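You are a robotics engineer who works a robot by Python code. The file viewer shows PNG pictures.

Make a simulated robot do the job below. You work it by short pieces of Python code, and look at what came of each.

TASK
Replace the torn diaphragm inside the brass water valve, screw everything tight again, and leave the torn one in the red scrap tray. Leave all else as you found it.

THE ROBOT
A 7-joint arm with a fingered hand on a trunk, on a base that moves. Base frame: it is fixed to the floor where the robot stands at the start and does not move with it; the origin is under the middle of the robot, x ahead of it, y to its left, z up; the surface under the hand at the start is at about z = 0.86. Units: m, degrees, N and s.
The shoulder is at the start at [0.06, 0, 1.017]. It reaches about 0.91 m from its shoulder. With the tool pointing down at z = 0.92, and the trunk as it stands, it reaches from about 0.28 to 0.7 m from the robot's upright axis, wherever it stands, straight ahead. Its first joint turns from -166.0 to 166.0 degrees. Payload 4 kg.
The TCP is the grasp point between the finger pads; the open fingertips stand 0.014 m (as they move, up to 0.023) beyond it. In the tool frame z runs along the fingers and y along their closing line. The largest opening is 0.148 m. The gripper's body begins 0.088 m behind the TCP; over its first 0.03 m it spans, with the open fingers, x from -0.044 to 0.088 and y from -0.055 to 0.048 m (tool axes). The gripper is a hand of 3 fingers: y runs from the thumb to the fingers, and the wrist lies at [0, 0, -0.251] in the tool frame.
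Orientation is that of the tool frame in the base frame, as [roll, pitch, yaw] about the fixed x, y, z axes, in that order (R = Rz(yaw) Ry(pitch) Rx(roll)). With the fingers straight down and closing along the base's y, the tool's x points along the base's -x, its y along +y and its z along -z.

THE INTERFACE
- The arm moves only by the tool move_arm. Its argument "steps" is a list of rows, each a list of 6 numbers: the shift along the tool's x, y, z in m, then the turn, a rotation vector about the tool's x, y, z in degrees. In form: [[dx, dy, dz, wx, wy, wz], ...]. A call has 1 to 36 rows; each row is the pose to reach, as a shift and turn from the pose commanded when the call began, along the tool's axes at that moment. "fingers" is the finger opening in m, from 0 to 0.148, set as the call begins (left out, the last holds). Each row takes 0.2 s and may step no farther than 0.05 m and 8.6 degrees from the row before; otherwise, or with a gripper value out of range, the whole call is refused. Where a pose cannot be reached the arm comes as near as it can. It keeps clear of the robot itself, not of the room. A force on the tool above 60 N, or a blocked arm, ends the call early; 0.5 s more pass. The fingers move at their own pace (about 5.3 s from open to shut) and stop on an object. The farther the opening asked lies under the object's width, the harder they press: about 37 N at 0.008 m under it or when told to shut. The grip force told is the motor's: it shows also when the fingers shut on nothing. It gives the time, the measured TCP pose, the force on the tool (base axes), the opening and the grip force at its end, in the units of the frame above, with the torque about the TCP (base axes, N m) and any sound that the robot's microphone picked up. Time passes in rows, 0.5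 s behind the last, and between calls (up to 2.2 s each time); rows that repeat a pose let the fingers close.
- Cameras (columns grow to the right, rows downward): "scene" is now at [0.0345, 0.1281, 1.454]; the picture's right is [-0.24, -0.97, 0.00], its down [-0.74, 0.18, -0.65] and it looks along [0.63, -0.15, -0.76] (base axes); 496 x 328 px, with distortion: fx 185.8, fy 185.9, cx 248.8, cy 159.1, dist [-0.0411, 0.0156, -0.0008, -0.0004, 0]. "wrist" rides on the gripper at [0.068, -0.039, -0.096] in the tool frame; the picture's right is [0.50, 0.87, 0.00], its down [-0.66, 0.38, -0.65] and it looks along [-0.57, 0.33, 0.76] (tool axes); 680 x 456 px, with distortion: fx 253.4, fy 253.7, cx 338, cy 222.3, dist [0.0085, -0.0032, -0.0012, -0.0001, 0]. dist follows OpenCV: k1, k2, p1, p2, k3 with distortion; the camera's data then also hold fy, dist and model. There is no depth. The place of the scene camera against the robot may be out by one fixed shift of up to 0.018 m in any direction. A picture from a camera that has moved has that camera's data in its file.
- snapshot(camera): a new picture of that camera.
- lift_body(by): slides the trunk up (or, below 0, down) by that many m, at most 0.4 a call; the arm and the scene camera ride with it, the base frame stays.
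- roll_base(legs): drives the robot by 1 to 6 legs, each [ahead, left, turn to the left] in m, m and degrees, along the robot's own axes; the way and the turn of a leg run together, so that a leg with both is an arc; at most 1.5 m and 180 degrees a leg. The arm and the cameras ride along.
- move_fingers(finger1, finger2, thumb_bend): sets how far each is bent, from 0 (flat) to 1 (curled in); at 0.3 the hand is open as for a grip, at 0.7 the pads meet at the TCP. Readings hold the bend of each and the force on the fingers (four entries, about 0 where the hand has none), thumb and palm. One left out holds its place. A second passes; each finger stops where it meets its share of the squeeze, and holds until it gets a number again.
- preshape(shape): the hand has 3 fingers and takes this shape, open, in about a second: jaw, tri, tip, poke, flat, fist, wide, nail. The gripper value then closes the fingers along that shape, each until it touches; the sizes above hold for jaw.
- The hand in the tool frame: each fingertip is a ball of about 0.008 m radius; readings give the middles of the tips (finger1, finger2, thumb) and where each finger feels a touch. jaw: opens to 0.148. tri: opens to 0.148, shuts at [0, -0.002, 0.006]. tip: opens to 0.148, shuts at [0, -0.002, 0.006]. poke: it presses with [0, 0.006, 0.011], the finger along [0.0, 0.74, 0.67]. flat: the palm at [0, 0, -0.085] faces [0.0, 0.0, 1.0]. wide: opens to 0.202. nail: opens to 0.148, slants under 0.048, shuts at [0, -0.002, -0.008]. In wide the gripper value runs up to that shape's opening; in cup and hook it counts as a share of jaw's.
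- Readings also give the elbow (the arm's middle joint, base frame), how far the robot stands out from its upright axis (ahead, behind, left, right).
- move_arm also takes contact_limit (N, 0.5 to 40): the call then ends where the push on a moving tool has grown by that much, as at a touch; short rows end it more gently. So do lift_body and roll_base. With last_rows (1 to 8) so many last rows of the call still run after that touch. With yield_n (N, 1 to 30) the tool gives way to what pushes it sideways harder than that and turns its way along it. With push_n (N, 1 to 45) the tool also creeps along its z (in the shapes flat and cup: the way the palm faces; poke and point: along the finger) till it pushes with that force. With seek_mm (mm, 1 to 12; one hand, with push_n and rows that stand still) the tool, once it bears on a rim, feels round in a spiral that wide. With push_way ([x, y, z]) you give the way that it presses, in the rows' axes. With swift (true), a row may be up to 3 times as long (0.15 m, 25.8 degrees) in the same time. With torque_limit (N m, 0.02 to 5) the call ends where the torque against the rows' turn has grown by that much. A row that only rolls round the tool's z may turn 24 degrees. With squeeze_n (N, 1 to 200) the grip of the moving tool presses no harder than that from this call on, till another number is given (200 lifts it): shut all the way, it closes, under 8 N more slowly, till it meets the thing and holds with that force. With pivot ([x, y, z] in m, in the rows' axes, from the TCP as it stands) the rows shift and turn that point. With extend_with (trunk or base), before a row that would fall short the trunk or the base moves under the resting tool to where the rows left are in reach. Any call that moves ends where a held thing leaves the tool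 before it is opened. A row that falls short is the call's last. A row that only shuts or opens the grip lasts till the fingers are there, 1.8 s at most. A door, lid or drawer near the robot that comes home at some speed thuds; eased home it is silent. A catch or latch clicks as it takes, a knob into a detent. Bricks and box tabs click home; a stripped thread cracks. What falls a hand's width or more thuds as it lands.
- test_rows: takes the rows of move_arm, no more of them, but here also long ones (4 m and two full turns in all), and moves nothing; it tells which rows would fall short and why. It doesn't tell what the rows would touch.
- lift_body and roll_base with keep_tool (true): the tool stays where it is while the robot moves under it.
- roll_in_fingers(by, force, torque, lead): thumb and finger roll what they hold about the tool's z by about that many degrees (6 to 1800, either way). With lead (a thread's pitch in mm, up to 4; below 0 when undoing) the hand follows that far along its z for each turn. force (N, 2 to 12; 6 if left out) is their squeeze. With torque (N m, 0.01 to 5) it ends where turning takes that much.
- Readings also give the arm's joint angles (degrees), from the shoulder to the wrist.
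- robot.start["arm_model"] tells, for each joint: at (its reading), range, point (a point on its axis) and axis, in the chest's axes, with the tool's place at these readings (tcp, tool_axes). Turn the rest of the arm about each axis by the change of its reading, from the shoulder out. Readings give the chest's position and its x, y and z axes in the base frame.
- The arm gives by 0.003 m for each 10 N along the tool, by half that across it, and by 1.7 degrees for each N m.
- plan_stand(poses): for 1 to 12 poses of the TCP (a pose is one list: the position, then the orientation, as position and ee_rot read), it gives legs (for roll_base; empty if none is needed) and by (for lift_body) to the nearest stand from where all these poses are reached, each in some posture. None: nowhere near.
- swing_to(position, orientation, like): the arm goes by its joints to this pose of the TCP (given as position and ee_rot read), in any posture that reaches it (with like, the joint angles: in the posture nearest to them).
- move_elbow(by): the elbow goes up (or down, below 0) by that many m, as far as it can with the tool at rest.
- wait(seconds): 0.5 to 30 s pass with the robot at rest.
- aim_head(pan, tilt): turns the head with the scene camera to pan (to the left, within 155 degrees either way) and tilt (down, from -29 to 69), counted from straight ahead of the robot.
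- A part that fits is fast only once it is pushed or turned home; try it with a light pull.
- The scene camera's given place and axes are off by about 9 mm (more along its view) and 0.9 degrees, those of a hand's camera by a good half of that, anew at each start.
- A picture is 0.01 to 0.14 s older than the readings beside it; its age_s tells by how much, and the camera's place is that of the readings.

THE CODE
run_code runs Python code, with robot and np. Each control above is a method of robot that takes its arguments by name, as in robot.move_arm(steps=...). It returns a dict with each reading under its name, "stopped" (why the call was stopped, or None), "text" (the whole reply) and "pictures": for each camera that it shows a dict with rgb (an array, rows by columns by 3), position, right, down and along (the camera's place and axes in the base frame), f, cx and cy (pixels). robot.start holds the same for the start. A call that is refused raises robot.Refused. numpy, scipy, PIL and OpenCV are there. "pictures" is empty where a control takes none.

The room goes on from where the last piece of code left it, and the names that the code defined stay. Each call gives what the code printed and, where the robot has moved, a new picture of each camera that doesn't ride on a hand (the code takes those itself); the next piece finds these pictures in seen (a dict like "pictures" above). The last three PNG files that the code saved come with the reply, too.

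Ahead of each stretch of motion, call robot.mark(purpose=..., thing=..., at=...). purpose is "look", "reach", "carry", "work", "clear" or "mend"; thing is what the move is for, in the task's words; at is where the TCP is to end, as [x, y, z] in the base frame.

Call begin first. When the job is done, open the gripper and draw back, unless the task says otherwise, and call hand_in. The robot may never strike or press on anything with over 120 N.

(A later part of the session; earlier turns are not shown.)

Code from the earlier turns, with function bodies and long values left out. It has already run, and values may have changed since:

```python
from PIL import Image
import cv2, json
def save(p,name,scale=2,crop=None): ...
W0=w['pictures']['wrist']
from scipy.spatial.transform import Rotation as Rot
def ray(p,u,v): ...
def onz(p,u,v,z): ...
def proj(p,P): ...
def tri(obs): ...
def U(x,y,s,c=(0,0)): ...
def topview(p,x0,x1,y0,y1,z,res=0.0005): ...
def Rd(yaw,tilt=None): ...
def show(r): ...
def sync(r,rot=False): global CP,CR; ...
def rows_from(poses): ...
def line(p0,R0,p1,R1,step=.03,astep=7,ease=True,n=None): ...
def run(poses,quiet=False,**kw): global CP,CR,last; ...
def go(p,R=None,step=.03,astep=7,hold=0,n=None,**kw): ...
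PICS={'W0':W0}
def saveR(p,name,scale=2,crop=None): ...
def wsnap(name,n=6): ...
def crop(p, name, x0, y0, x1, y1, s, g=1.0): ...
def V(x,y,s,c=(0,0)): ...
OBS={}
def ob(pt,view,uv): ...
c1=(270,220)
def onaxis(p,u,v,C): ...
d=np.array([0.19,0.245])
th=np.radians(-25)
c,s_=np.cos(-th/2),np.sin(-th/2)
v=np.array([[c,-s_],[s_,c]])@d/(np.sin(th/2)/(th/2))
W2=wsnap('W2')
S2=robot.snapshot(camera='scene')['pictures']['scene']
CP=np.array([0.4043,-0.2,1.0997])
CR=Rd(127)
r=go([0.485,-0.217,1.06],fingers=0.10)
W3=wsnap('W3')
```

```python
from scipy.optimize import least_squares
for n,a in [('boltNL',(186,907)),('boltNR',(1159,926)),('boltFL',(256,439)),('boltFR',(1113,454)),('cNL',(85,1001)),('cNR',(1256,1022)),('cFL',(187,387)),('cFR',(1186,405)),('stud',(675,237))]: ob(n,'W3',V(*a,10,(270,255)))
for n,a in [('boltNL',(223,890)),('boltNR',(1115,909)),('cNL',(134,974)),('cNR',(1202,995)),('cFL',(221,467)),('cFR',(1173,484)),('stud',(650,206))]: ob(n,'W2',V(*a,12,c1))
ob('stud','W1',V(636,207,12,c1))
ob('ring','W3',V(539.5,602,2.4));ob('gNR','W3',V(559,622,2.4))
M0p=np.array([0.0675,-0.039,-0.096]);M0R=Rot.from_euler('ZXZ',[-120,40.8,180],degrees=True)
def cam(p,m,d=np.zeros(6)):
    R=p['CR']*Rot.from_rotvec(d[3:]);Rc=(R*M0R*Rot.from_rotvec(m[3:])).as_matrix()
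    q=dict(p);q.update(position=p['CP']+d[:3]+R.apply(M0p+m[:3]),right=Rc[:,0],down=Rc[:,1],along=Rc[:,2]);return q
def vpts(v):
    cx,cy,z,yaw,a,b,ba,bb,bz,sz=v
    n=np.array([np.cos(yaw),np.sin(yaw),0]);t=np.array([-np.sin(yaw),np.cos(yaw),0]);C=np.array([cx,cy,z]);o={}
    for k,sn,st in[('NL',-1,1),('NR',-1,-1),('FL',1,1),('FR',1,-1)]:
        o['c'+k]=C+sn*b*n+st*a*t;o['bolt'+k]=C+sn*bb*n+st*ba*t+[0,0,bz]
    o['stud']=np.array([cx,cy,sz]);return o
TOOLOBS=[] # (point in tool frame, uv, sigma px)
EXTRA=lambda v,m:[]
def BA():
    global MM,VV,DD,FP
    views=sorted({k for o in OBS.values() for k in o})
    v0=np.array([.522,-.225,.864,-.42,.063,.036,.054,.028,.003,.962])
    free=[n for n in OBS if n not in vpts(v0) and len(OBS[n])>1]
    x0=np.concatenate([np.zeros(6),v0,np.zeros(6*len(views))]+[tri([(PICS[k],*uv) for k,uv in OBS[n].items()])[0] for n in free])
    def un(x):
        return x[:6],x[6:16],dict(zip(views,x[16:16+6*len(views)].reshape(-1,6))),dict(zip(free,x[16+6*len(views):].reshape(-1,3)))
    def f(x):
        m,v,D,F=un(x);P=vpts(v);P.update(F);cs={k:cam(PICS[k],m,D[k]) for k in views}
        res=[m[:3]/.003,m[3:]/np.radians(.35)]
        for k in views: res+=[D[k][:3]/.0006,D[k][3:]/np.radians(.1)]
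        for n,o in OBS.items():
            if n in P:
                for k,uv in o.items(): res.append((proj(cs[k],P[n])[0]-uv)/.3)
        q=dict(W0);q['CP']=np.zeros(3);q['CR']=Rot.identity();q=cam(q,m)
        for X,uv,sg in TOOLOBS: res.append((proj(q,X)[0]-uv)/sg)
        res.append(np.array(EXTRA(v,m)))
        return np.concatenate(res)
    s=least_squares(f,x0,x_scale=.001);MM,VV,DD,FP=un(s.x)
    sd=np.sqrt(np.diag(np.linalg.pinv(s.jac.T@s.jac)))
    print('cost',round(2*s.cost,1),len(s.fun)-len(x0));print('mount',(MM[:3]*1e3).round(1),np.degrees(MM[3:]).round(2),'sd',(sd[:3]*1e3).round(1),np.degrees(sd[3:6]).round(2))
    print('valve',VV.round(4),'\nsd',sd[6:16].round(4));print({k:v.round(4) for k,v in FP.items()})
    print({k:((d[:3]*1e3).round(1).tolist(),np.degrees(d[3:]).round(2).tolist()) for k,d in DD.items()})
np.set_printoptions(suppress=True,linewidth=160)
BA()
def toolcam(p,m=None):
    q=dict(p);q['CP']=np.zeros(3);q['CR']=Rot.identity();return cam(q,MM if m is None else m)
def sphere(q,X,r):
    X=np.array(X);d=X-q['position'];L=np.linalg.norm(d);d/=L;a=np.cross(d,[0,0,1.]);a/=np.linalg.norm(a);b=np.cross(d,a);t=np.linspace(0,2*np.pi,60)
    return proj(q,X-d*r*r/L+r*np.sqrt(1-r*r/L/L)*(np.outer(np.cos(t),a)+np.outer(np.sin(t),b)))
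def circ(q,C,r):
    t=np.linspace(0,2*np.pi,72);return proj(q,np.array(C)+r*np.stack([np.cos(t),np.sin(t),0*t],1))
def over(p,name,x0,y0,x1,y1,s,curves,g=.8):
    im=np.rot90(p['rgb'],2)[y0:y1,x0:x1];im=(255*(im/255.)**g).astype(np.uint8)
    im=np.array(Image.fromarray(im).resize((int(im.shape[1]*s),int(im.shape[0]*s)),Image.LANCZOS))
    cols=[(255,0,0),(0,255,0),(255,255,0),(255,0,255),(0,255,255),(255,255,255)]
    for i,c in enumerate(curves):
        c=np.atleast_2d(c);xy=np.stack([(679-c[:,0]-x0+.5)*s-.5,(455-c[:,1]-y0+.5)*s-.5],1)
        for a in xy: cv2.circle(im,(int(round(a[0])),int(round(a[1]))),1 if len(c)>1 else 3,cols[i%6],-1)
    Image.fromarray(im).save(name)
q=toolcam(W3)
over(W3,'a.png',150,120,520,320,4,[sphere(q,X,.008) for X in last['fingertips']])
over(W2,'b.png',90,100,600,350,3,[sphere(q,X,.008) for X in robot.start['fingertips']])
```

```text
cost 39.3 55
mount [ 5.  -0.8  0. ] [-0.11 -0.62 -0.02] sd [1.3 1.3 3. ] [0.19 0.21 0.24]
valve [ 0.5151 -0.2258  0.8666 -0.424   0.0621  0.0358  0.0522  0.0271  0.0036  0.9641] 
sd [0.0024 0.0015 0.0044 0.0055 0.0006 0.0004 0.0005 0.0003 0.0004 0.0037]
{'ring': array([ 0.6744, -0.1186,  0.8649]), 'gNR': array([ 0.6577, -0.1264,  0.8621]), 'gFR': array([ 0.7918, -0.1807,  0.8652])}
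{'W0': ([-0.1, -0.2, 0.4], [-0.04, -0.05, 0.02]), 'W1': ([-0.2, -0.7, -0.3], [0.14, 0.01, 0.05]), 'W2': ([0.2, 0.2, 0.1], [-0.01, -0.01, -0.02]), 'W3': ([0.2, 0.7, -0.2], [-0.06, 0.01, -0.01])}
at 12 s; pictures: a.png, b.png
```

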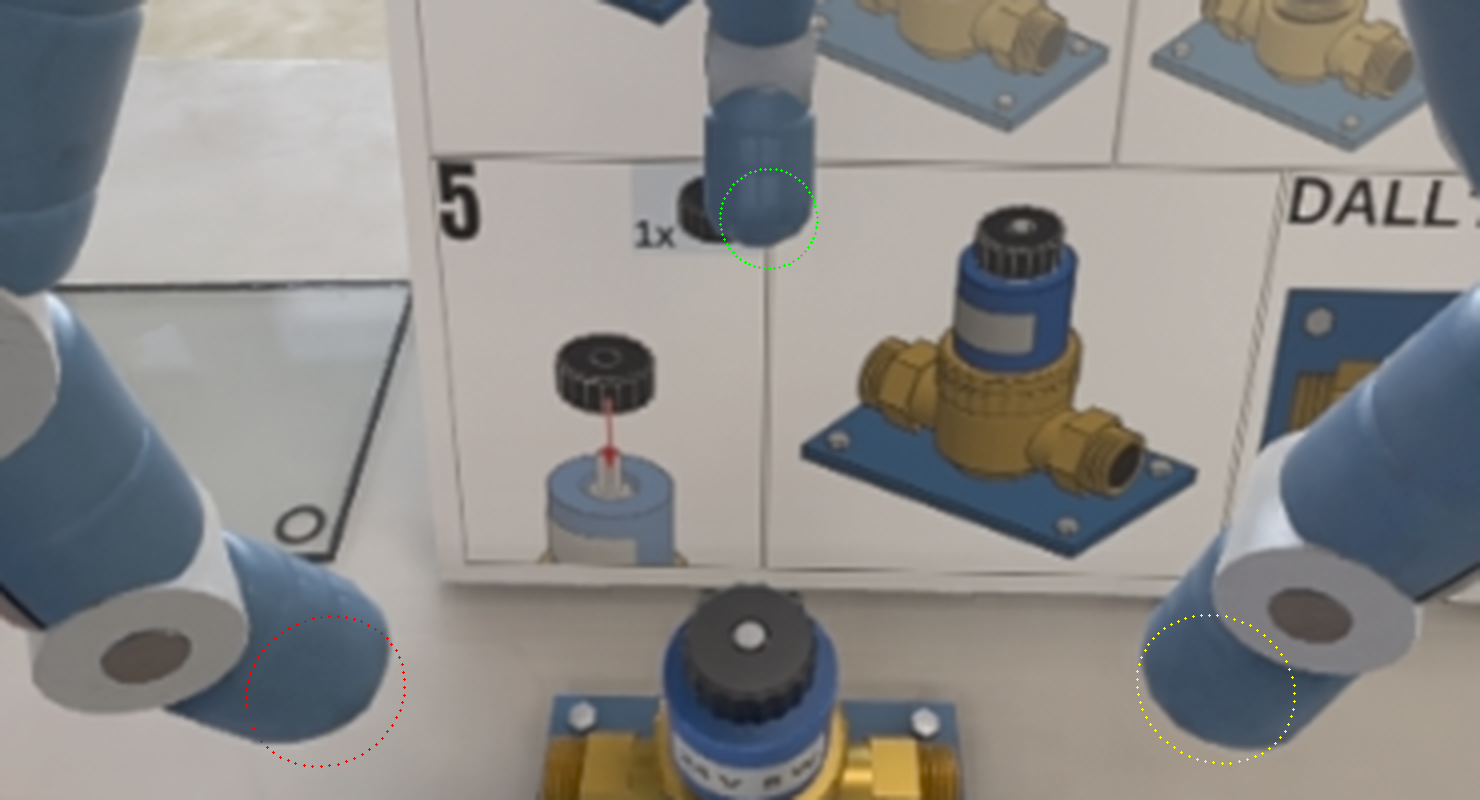

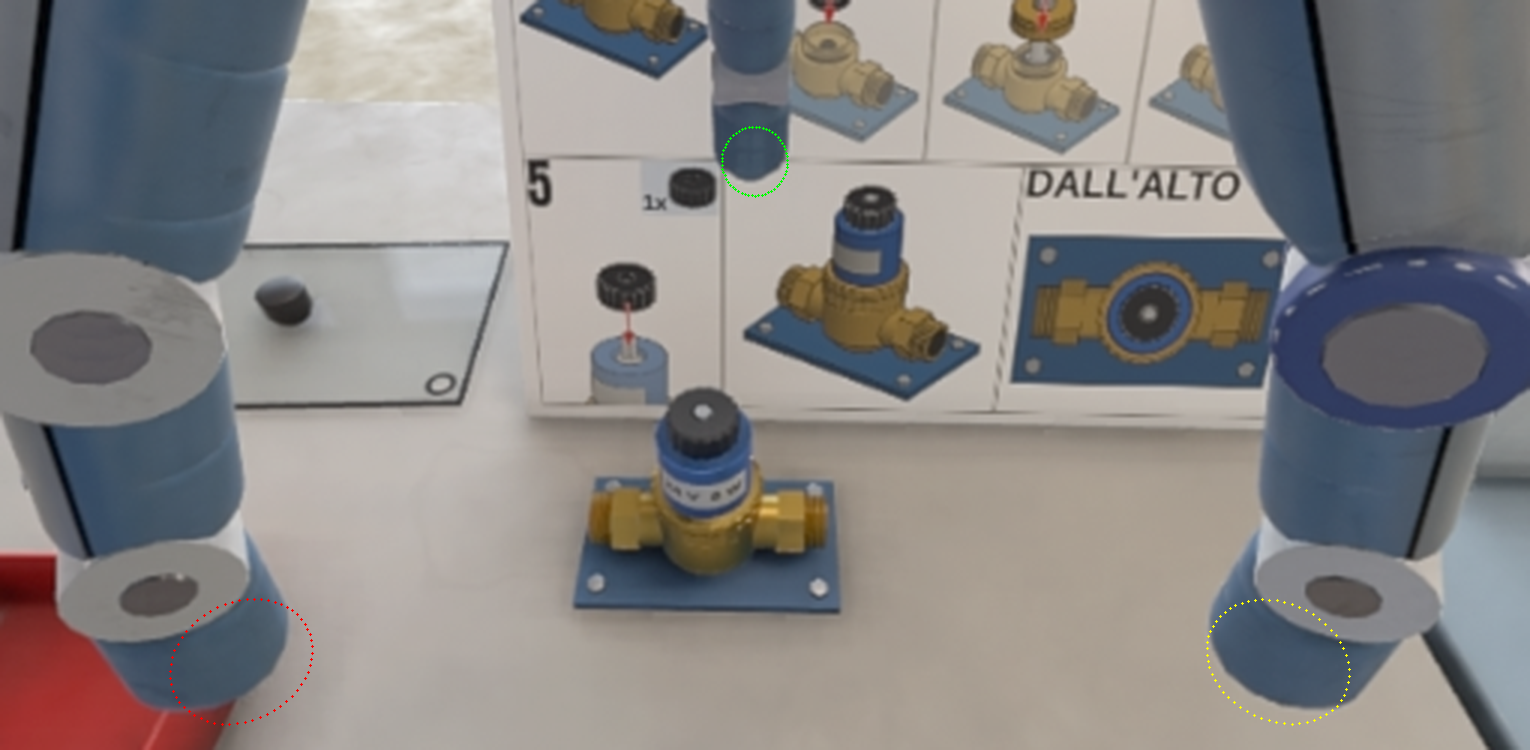

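```python
ft3=last['fingertips'];ft0=robot.start['fingertips']
TOOLOBS[:]=[(ft3[0],V(310,667,4,(150,120)),2),(ft3[1],V(760,197,4,(150,120)),2),(ft3[2],V(1220,671,4,(150,120)),2),(ft0[0],V(220,644,3,(90,100)),2),(ft0[1],V(750,147,3,(90,100)),2),(ft0[2],V(1279,644,3,(90,100)),2)]
BA()
r=go([VV[0],VV[1],1.0],fingers=0.06)
W4=wsnap('W4');saveR(W4,'w.png',2.4)
P=vpts(VV);q=cam(W4,MM)
over(W4,'a.png',250,230,430,400,7,[proj(q,X) for X in P.values()])
```

```text
cost 43.2 67
mount [ 4.9 -1.7  3.9] [-0.13 -0.65  0.03] sd [0.5 0.5 0.6] [0.16 0.16 0.16]
valve [ 0.5139 -0.2264  0.864  -0.4251  0.0618  0.0356  0.052   0.027   0.0036  0.9611] 
sd [0.0017 0.0009 0.0028 0.0038 0.0005 0.0003 0.0005 0.0003 0.0004 0.0021]
{'ring': array([ 0.6725, -0.1199,  0.8625]), 'gNR': array([ 0.6559, -0.1276,  0.8597]), 'gFR': array([ 0.7895, -0.1819,  0.8627])}
{'W0': ([-0.3, -0.2, 0.3], [-0.05, -0.03, 0.03]), 'W1': ([-0.1, -0.7, -0.4], [0.14, -0.0, 0.05]), 'W2': ([0.3, 0.2, 0.2], [-0.02, -0.02, -0.02]), 'W3': ([0.1, 0.7, -0.1], [-0.06, 0.01, -0.01])}
{'stopped': None, 'time_s': 13.2, 'position': [0.5165, -0.2264, 1.0009], 'ee_rot': [179.9, 0.0, 127.0], 'ft_force': [-0.2, -0.1, -0.3], 'moment': [0.01, -0.01, 0.01], 'grip_width': 0.0593, 'grip_force': 0.0, 'finger forces': [0.1, 0.0, 0.0, 0.1, 0.0, 0.2], 'fingertips': [[0.0327, 0.0192, 0.0057], [-0.0322, 0.0194, 0.0059], [-0.0002, -0.0368, 0.0059]], 'joint angles': [18.3, 31.6, -24.3, 73.4, 12.9, 77.7, -104.3]}
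cmd [ 0.5139 -0.2264  1.    ] err [ 0.0026 -0.      0.0009]
at 13 s; pictures: scene, w.png, a.png
```

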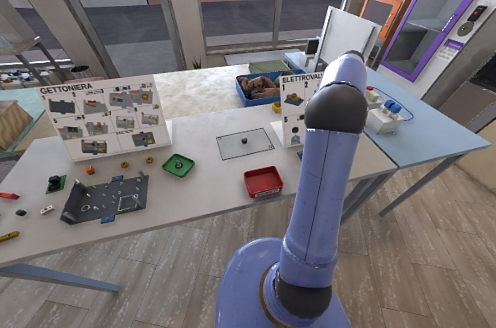

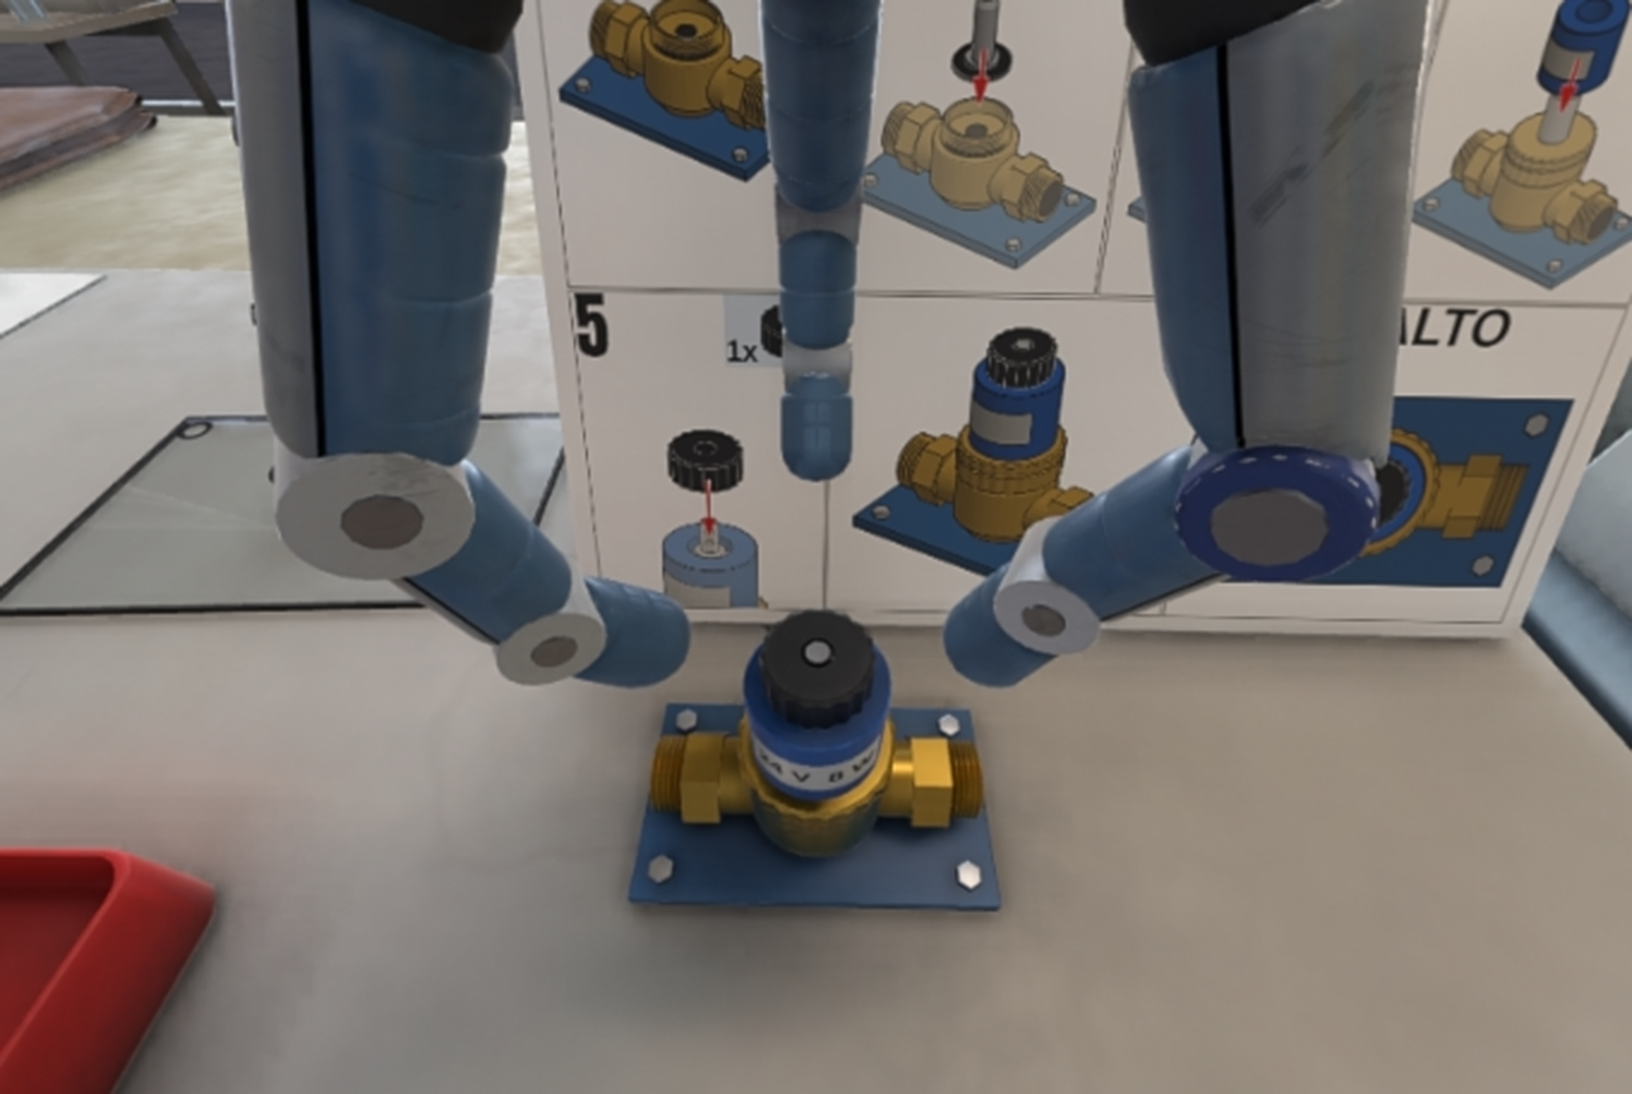

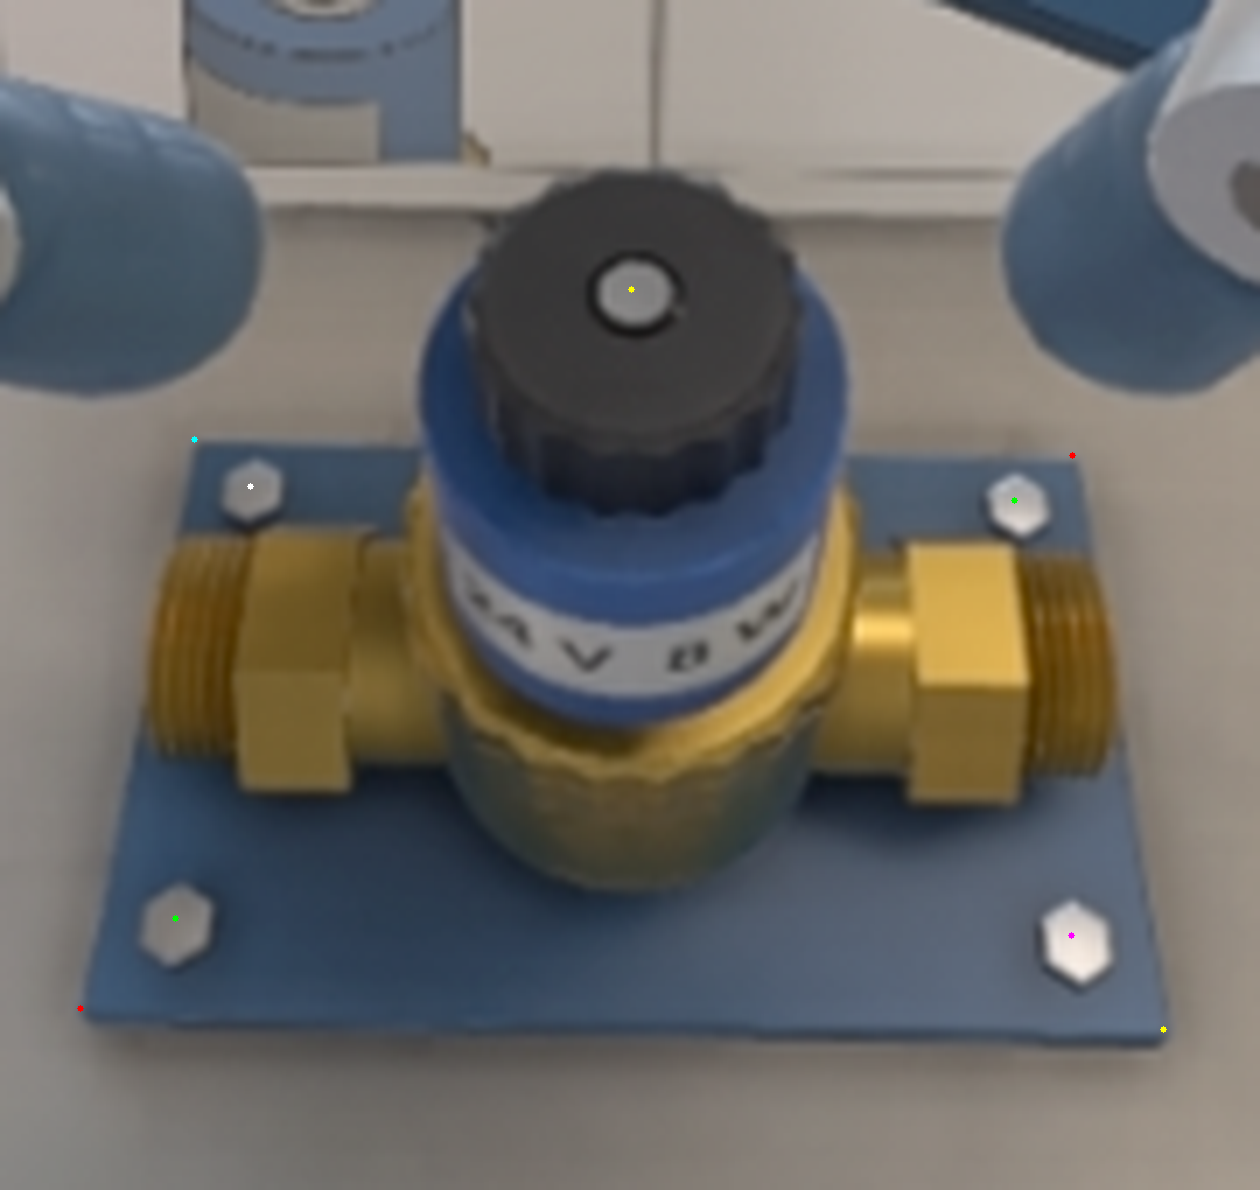

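```python
c4=(250,230)
for n,a in [('boltNL',(178,925)),('boltNR',(1076,942)),('boltFL',(253,490)),('boltFR',(1017,504)),('cNL',(81,1015)),('cNR',(1168,1037)),('cFL',(196,441)),('cFR',(1078,460)),('stud',(635,294))]: ob(n,'W4',V(*a,7,c4))
BA()
q=cam(W4,MM,DD['W4']);C=VV[:2]
def ring_from(q,top,bot,C):
    # circle about vertical axis C through far and near image points
    def f(z): return np.linalg.norm(onz(q,*top,z)[:2]-C)-np.linalg.norm(onz(q,*bot,z)[:2]-C)
    from scipy.optimize import brentq
    z0=onaxis(q,*top,C)[2];z1=onaxis(q,*bot,C)[2];z=brentq(f,z0,z1);return round(z,4),round(np.linalg.norm(onz(q,*top,z)[:2]-C),4)
def rad(q,uv,C):
    o,d=ray(q,*uv);n=np.array([-d[1],d[0]]);n/=np.linalg.norm(n);return round(float((o[:2]-C)@n),4)
def zfront(q,uv,C,r):
    o,d=ray(q,*uv);h=d[:2]/np.linalg.norm(d[:2]);return onaxis(q,*uv,C-h*r)[2]
v=lambda x,y:V(x,y,7,c4)
print('nut top',ring_from(q,v(635,172),v(635,438),C))
print('nut r',rad(q,v(468,320),C),rad(q,v(803,320),C),'coil r',rad(q,v(418,400),C),rad(q,v(850,400),C),'bonnet r',rad(q,v(404,580),C),rad(q,v(862,570),C),'stud',rad(q,v(596,294),C),rad(q,v(674,294),C),'hole',rad(q,v(586,294),C),rad(q,v(684,294),C))
print('nut bottom',zfront(q,v(635,517),C,.0145),'coil top',zfront(q,v(635,580),C,.0195),'coil bottom',zfront(q,v(635,728),C,.0195),'bonnet top',zfront(q,v(635,778),C,.0245))
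```

```text
cost 46.2 85
mount [ 4.9 -1.7  3.9] [-0.1  -0.67  0.04] sd [0.5 0.5 0.6] [0.14 0.13 0.15]
valve [ 0.513  -0.2262  0.8654 -0.4257  0.0616  0.0355  0.0517  0.0268  0.0036  0.9621] 
sd [0.001  0.0006 0.0017 0.0034 0.0003 0.0002 0.0003 0.0002 0.0003 0.0013]
{'ring': array([ 0.671 , -0.1202,  0.8637]), 'gNR': array([ 0.6544, -0.1279,  0.8609]), 'gFR': array([ 0.7873, -0.182 ,  0.864 ])}
{'W0': ([-0.3, -0.2, 0.3], [-0.05, -0.03, 0.03]), 'W1': ([-0.1, -0.7, -0.4], [0.14, 0.0, 0.05]), 'W2': ([0.3, 0.2, 0.2], [-0.01, -0.02, -0.02]), 'W3': ([-0.2, 0.6, -0.1], [-0.05, 0.03, -0.0]), 'W4': ([0.3, 0.1, 0.0], [-0.02, -0.01, -0.02])}
nut top (0.9616, np.float64(0.0132))
nut r 0.0144 -0.0144 coil r 0.0196 -0.0195 bonnet r 0.0241 -0.0239 stud 0.0033 -0.0033 hole 0.0042 -0.0042
nut bottom 0.95 coil top 0.9487 coil bottom 0.9139 bonnet top 0.9147
at 13 s; pictures: none, as the robot has not moved
```

```python
C=VV[:2].copy()
robot.mark(purpose='reach',thing='black nut on the valve',at=[C[0],C[1],0.9645])
r=go([C[0],C[1],0.9645],step=.012,fingers=0.04,contact_limit=5)
W5=wsnap('W5');P=vpts(VV);q=cam(W5,MM)
over(W5,'a.png',230,170,450,380,6,[proj(q,X) for X in P.values()]+[sphere(toolcam(W5),X,.008) for X in last['fingertips']])
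```

```text
{'stopped': None, 'time_s': 15.2, 'position': [0.513, -0.2266, 0.9662], 'ee_rot': [179.9, 0.0, 127.0], 'ft_force': [0.8, 0.0, 0.9], 'moment': [0.0, 0.03, -0.01], 'grip_width': 0.0404, 'grip_force': 0.2, 'finger forces': [0.0, 0.0, 0.0, 0.1, 0.1, 0.0], 'fingertips': [[0.024, 0.0141, 0.0059], [-0.0236, 0.0138, 0.006], [-0.0004, -0.0278, 0.0062]], 'joint angles': [18.4, 32.5, -23.6, 78.2, 13.3, 72.0, -105.0]}
cmd [ 0.513  -0.2262  0.9645] err [ 0.     -0.0004  0.0017]
at 15 s; pictures: scene, a.png
```

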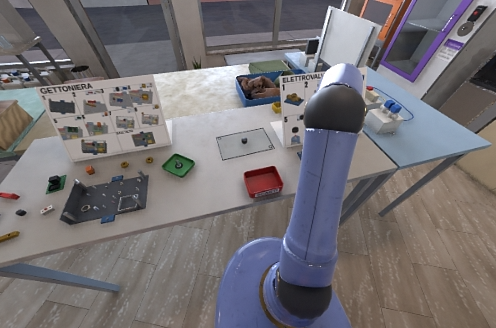

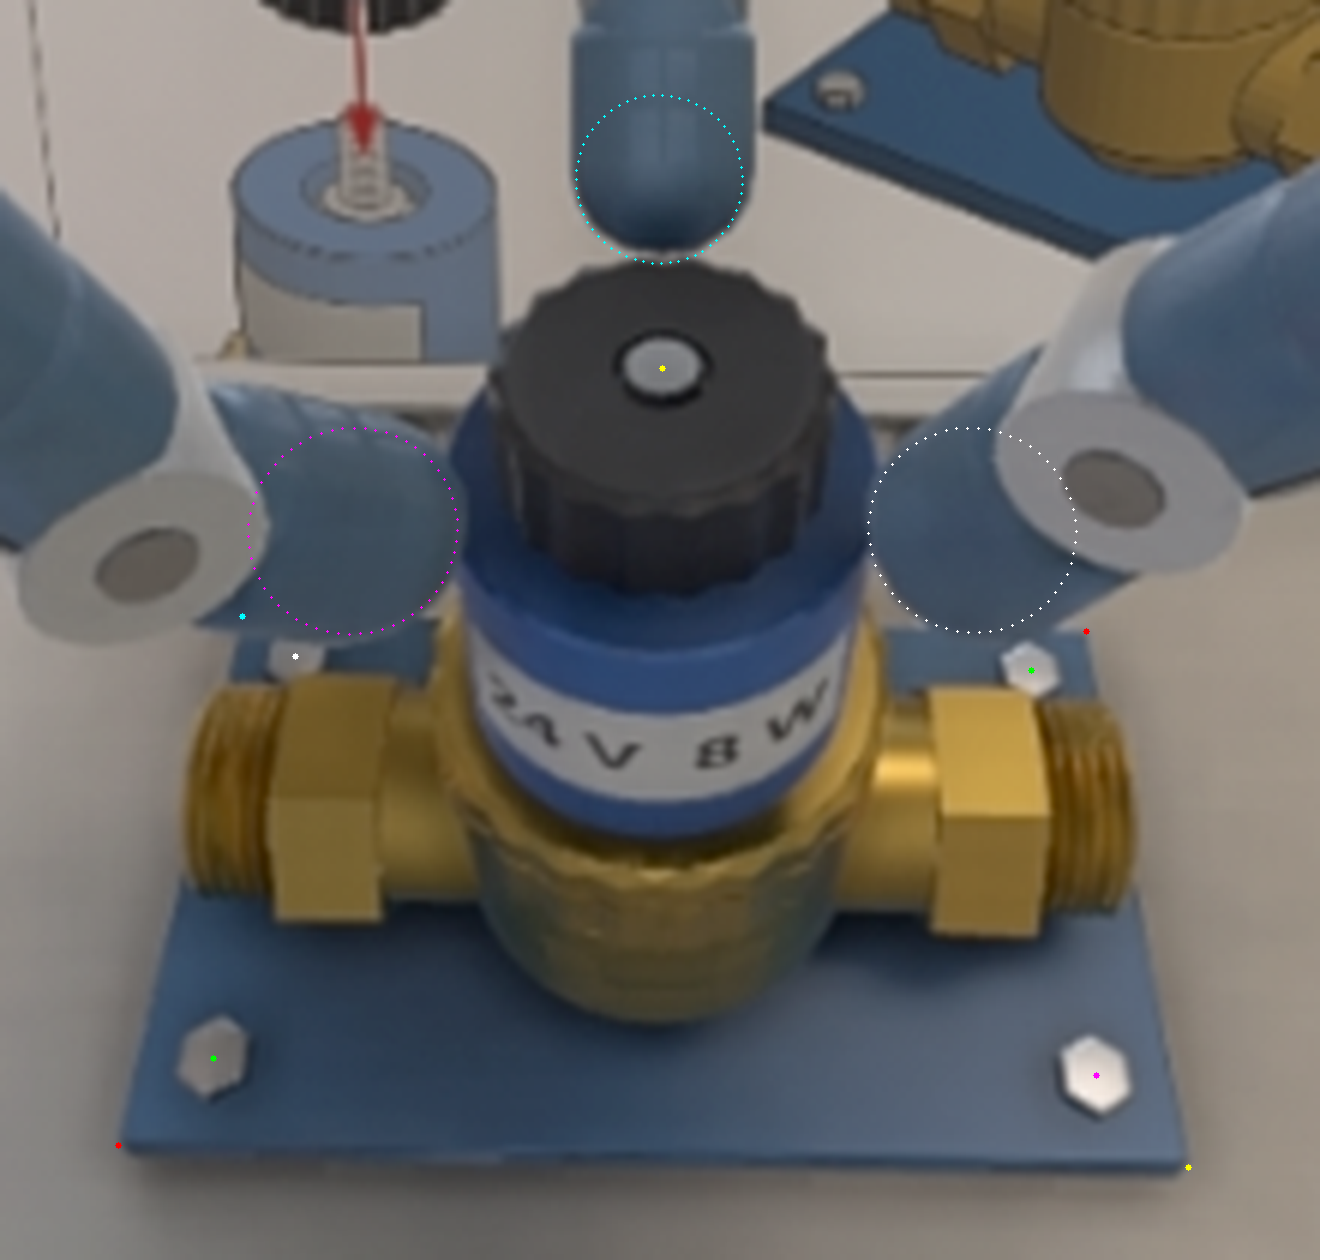

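```python
robot.mark(purpose='work',thing='black nut on the valve',at=[C[0],C[1],0.9655])
r=go([C[0],C[1],0.9637],fingers=0,squeeze_n=8,hold=3);print(r['text'])
W6=wsnap('W6')
r=robot.roll_in_fingers(by=-360,force=8,lead=-1.5);last=r;print(r['text'])
W7=wsnap('W7')
q=cam(W6,MM)
over(W6,'a.png',230,170,450,380,5,[proj(q,X) for X in P.values()])
over(W7,'b.png',230,170,450,380,5,[proj(q,X) for X in P.values()])
```

```text
{'stopped': None, 'time_s': 16.9, 'position': [0.5138, -0.2254, 0.9639], 'ee_rot': [179.9, 0.0, 127.0], 'ft_force': [0.5, 0.3, -0.3], 'moment': [-0.01, -0.01, 0.02], 'grip_width': 0.0284, 'grip_force': 8.0, 'finger forces': [6.8, 6.7, 0.0, 0.1, 6.0, 0.0], 'fingertips': [[0.017, 0.0095, 0.0046], [-0.018, 0.0095, 0.0048], [0.0002, -0.0207, 0.0047]], 'joint angles': [18.4, 32.6, -23.5, 78.3, 13.3, 71.8, -104.9]}
cmd [ 0.513  -0.2262  0.9637] err [0.0008 0.0008 0.0002]
time_s: 16.9
position: [0.5138, -0.2254, 0.9639]
ee_rot: [179.9, 0.0, 127.0]
ft_force: [0.5, 0.3, -0.3]
mean force: [0.6, 0.3, 0.07]
moment: [-0.01, -0.01, 0.02]
grip_width: 0.0284
grip_force: 8.0
shape: tip
bend: [0.64, 0.63, 0.62]
finger forces: [6.8, 6.7, 0.0, 0.1, 6.0, 0.0]
fingertips: [[0.017, 0.0095, 0.0046], [-0.018, 0.0095, 0.0048], [0.0002, -0.0207, 0.0047]]
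touch: [[0.0137, 0.008, 0.0044], [-0.0125, 0.0065, 0.0057], [-0.0001, -0.015, 0.0055]]
joint angles: [18.4, 32.6, -23.5, 78.3, 13.3, 71.8, -104.9]
elbow: [0.384, 0.0632, 1.2814]
joints allow a turn about the tool's z of: [310.0, -80.0]
trunk travel left (down, up): [-0.452, 0.138]
robot x, y, heading: [0.1845, 0.2477, -25.1]
stands out: [0.557, 0.345, 0.322, 0.351]
chest position: [0.1905, 0.2454, 1.0167]
chest axes: [[0.9053, -0.4248, -0.0001], [0.4248, 0.9053, 0.0], [0.0001, 0.0, 1.0]]
head pan, tilt: [-13.7, 49.7]
time_s: 44.4
position: [0.5148, -0.2275, 0.9649]
ee_rot: [-179.9, 0.2, 127.0]
ft_force: [0.3, -0.4, 1.0]
mean force: [-0.26, -0.03, -0.33]
moment: [0.03, 0.03, -0.02]
grip_width: 0.0382
grip_force: 0.0
shape: tip
bend: [0.6, 0.59, 0.6]
finger forces: [0.0, 0.0, 0.1, 0.0, 0.1, 0.0]
fingertips: [[0.0247, 0.0131, 0.0056], [-0.0241, 0.0139, 0.006], [-0.0001, -0.0269, 0.0059]]
joint angles: [27.6, 31.2, -9.1, 78.1, 4.9, 71.0, -99.2]
elbow: [0.3619, 0.0537, 1.2872]
trunk travel left (down, up): [-0.452, 0.138]
robot x, y, heading: [0.1845, 0.2476, -25.1]
stands out: [0.562, 0.345, 0.322, 0.355]
chest position: [0.1904, 0.2454, 1.0167]
chest axes: [[0.9053, -0.4247, -0.0001], [0.4247, 0.9053, 0.0], [0.0001, 0.0, 1.0]]
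head pan, tilt: [-13.7, 49.7]
fingers rolled: -360.0
strokes: 3
at 44 s; pictures: scene, a.png, b.png
```

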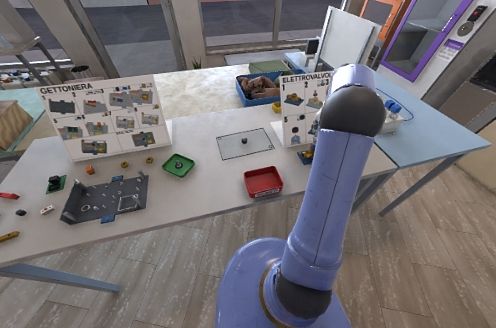

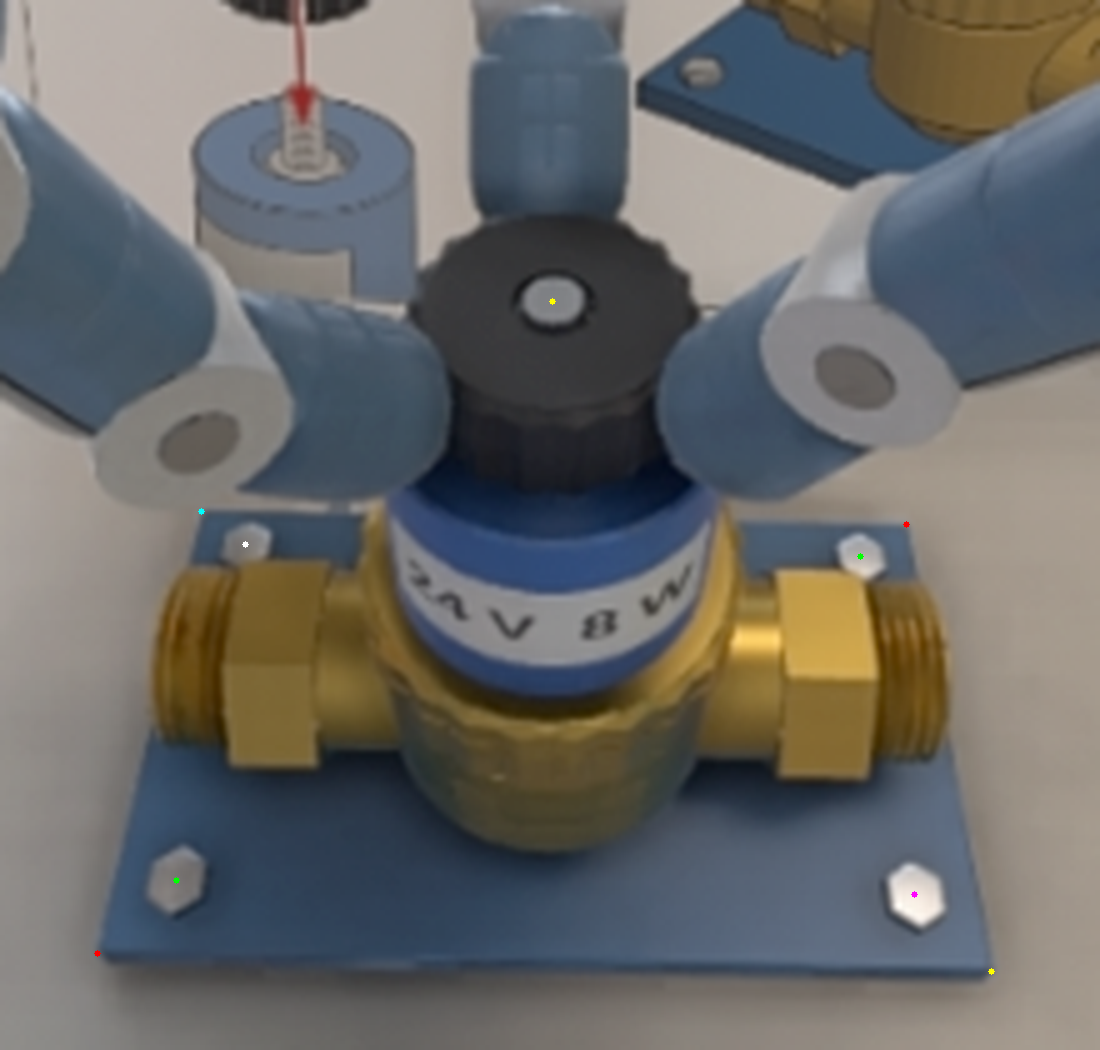

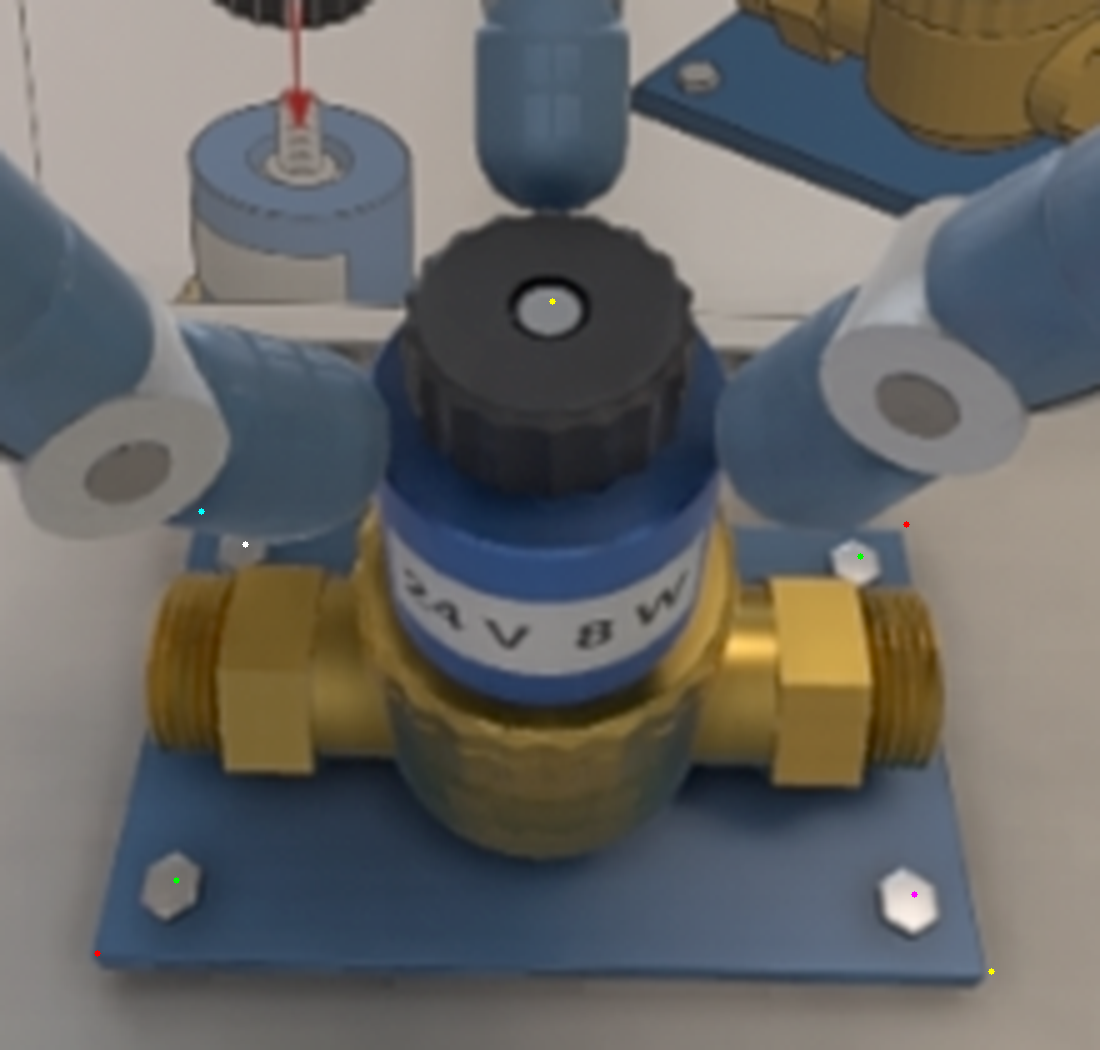

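```python
CP[2]+=.0015;W7['CP']=CP.copy()
robot.mark(purpose='work',thing='black nut on the valve',at=[C[0],C[1],0.970])
r=robot.roll_in_fingers(by=-1440,force=8,lead=-1.2);last=r;print(r['text'])
W8=wsnap('W8')
over(W8,'b.png',230,170,450,380,5,[proj(q,X) for X in P.values()])
```

```text
time_s: 94.3
position: [0.5139, -0.2255, 0.9725]
ee_rot: [179.6, -0.2, -172.2]
ft_force: [0.2, -0.3, -1.0]
moment: [0.0, 0.01, -0.02]
grip_width: 0.0252
grip_force: 8.1
shape: tip
bend: [0.64, 0.64, 0.63]
finger forces: [7.6, 7.0, 0.0, 0.2, 7.0, 0.0]
fingertips: [[0.0164, 0.0083, 0.0061], [-0.0176, 0.0102, 0.0072], [-0.0001, -0.0202, 0.0045]]
touch: [[0.0114, 0.0072, 0.0058], [-0.0133, 0.0061, 0.006], [-0.0003, -0.0149, 0.0068]]
joint angles: [43.4, 31.5, 14.9, 77.0, -8.1, 73.0, -151.2]
elbow: [0.3282, 0.0331, 1.2859]
trunk travel left (down, up): [-0.452, 0.138]
robot x, y, heading: [0.1845, 0.2477, -25.1]
stands out: [0.546, 0.345, 0.322, 0.388]
chest position: [0.1904, 0.2454, 1.0167]
chest axes: [[0.9053, -0.4247, -0.0001], [0.4247, 0.9053, 0.0], [0.0001, -0.0001, 1.0]]
head pan, tilt: [-13.7, 49.7]
fingers rolled: -780.0
strokes: 5
stopped: it has come off its thread and is still held
at 94 s; pictures: scene, b.png
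```

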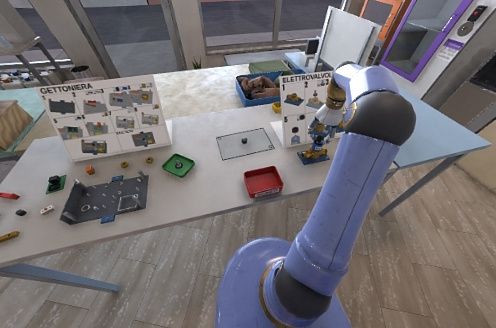

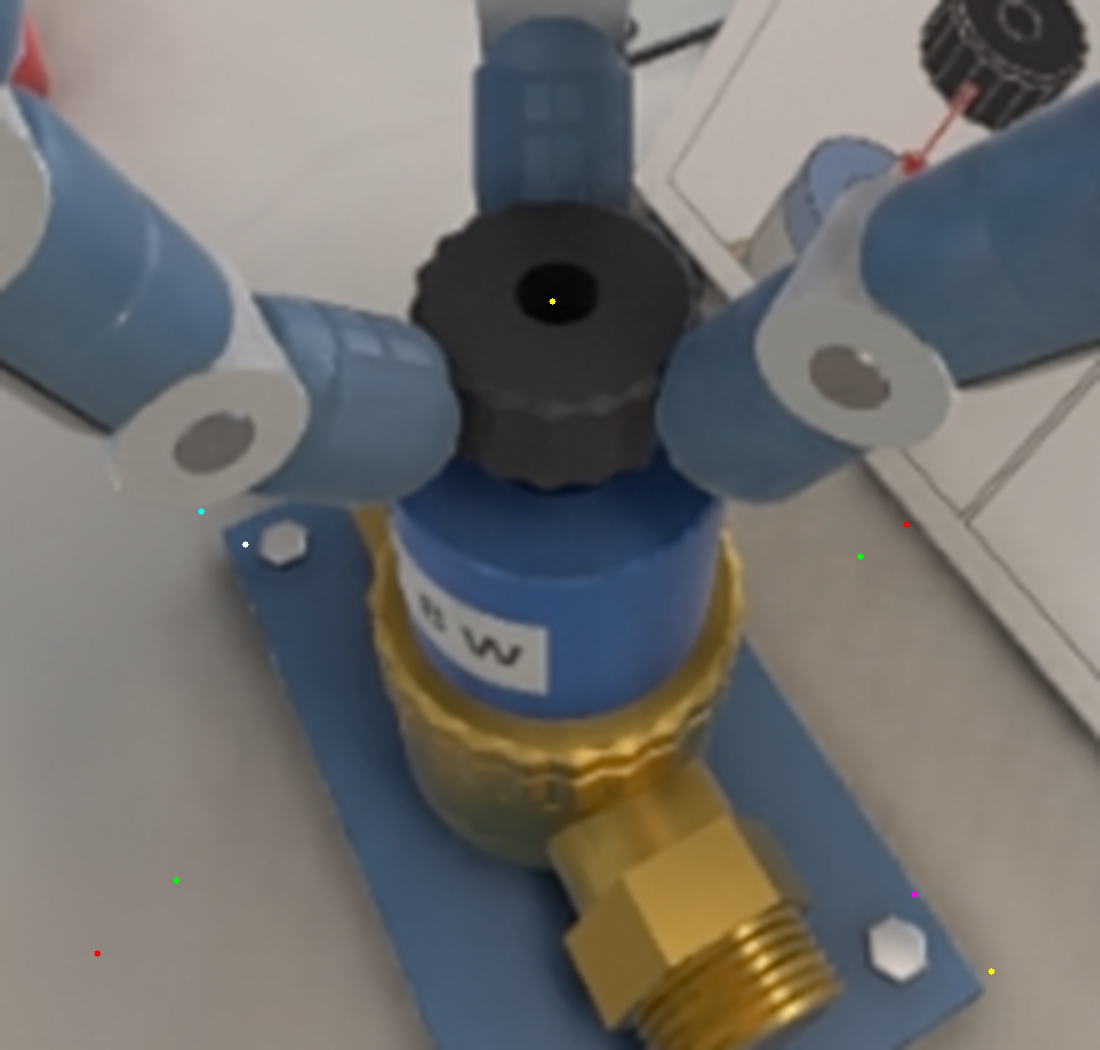

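```python
CP=np.array([C[0],C[1],0.9718]);CR=Rd(187.8);W8['CP']=CP.copy();W8['CR']=CR
q=cam(W8,MM)
over(W8,'b.png',250,200,450,420,6,[proj(q,X) for X in P.values()])
print(W8['position'],q['position'])
```

```text
[ 0.4525 -0.2743  1.0683] [ 0.44678694 -0.27631579  1.06393966]
at 94 s; pictures: b.png
```

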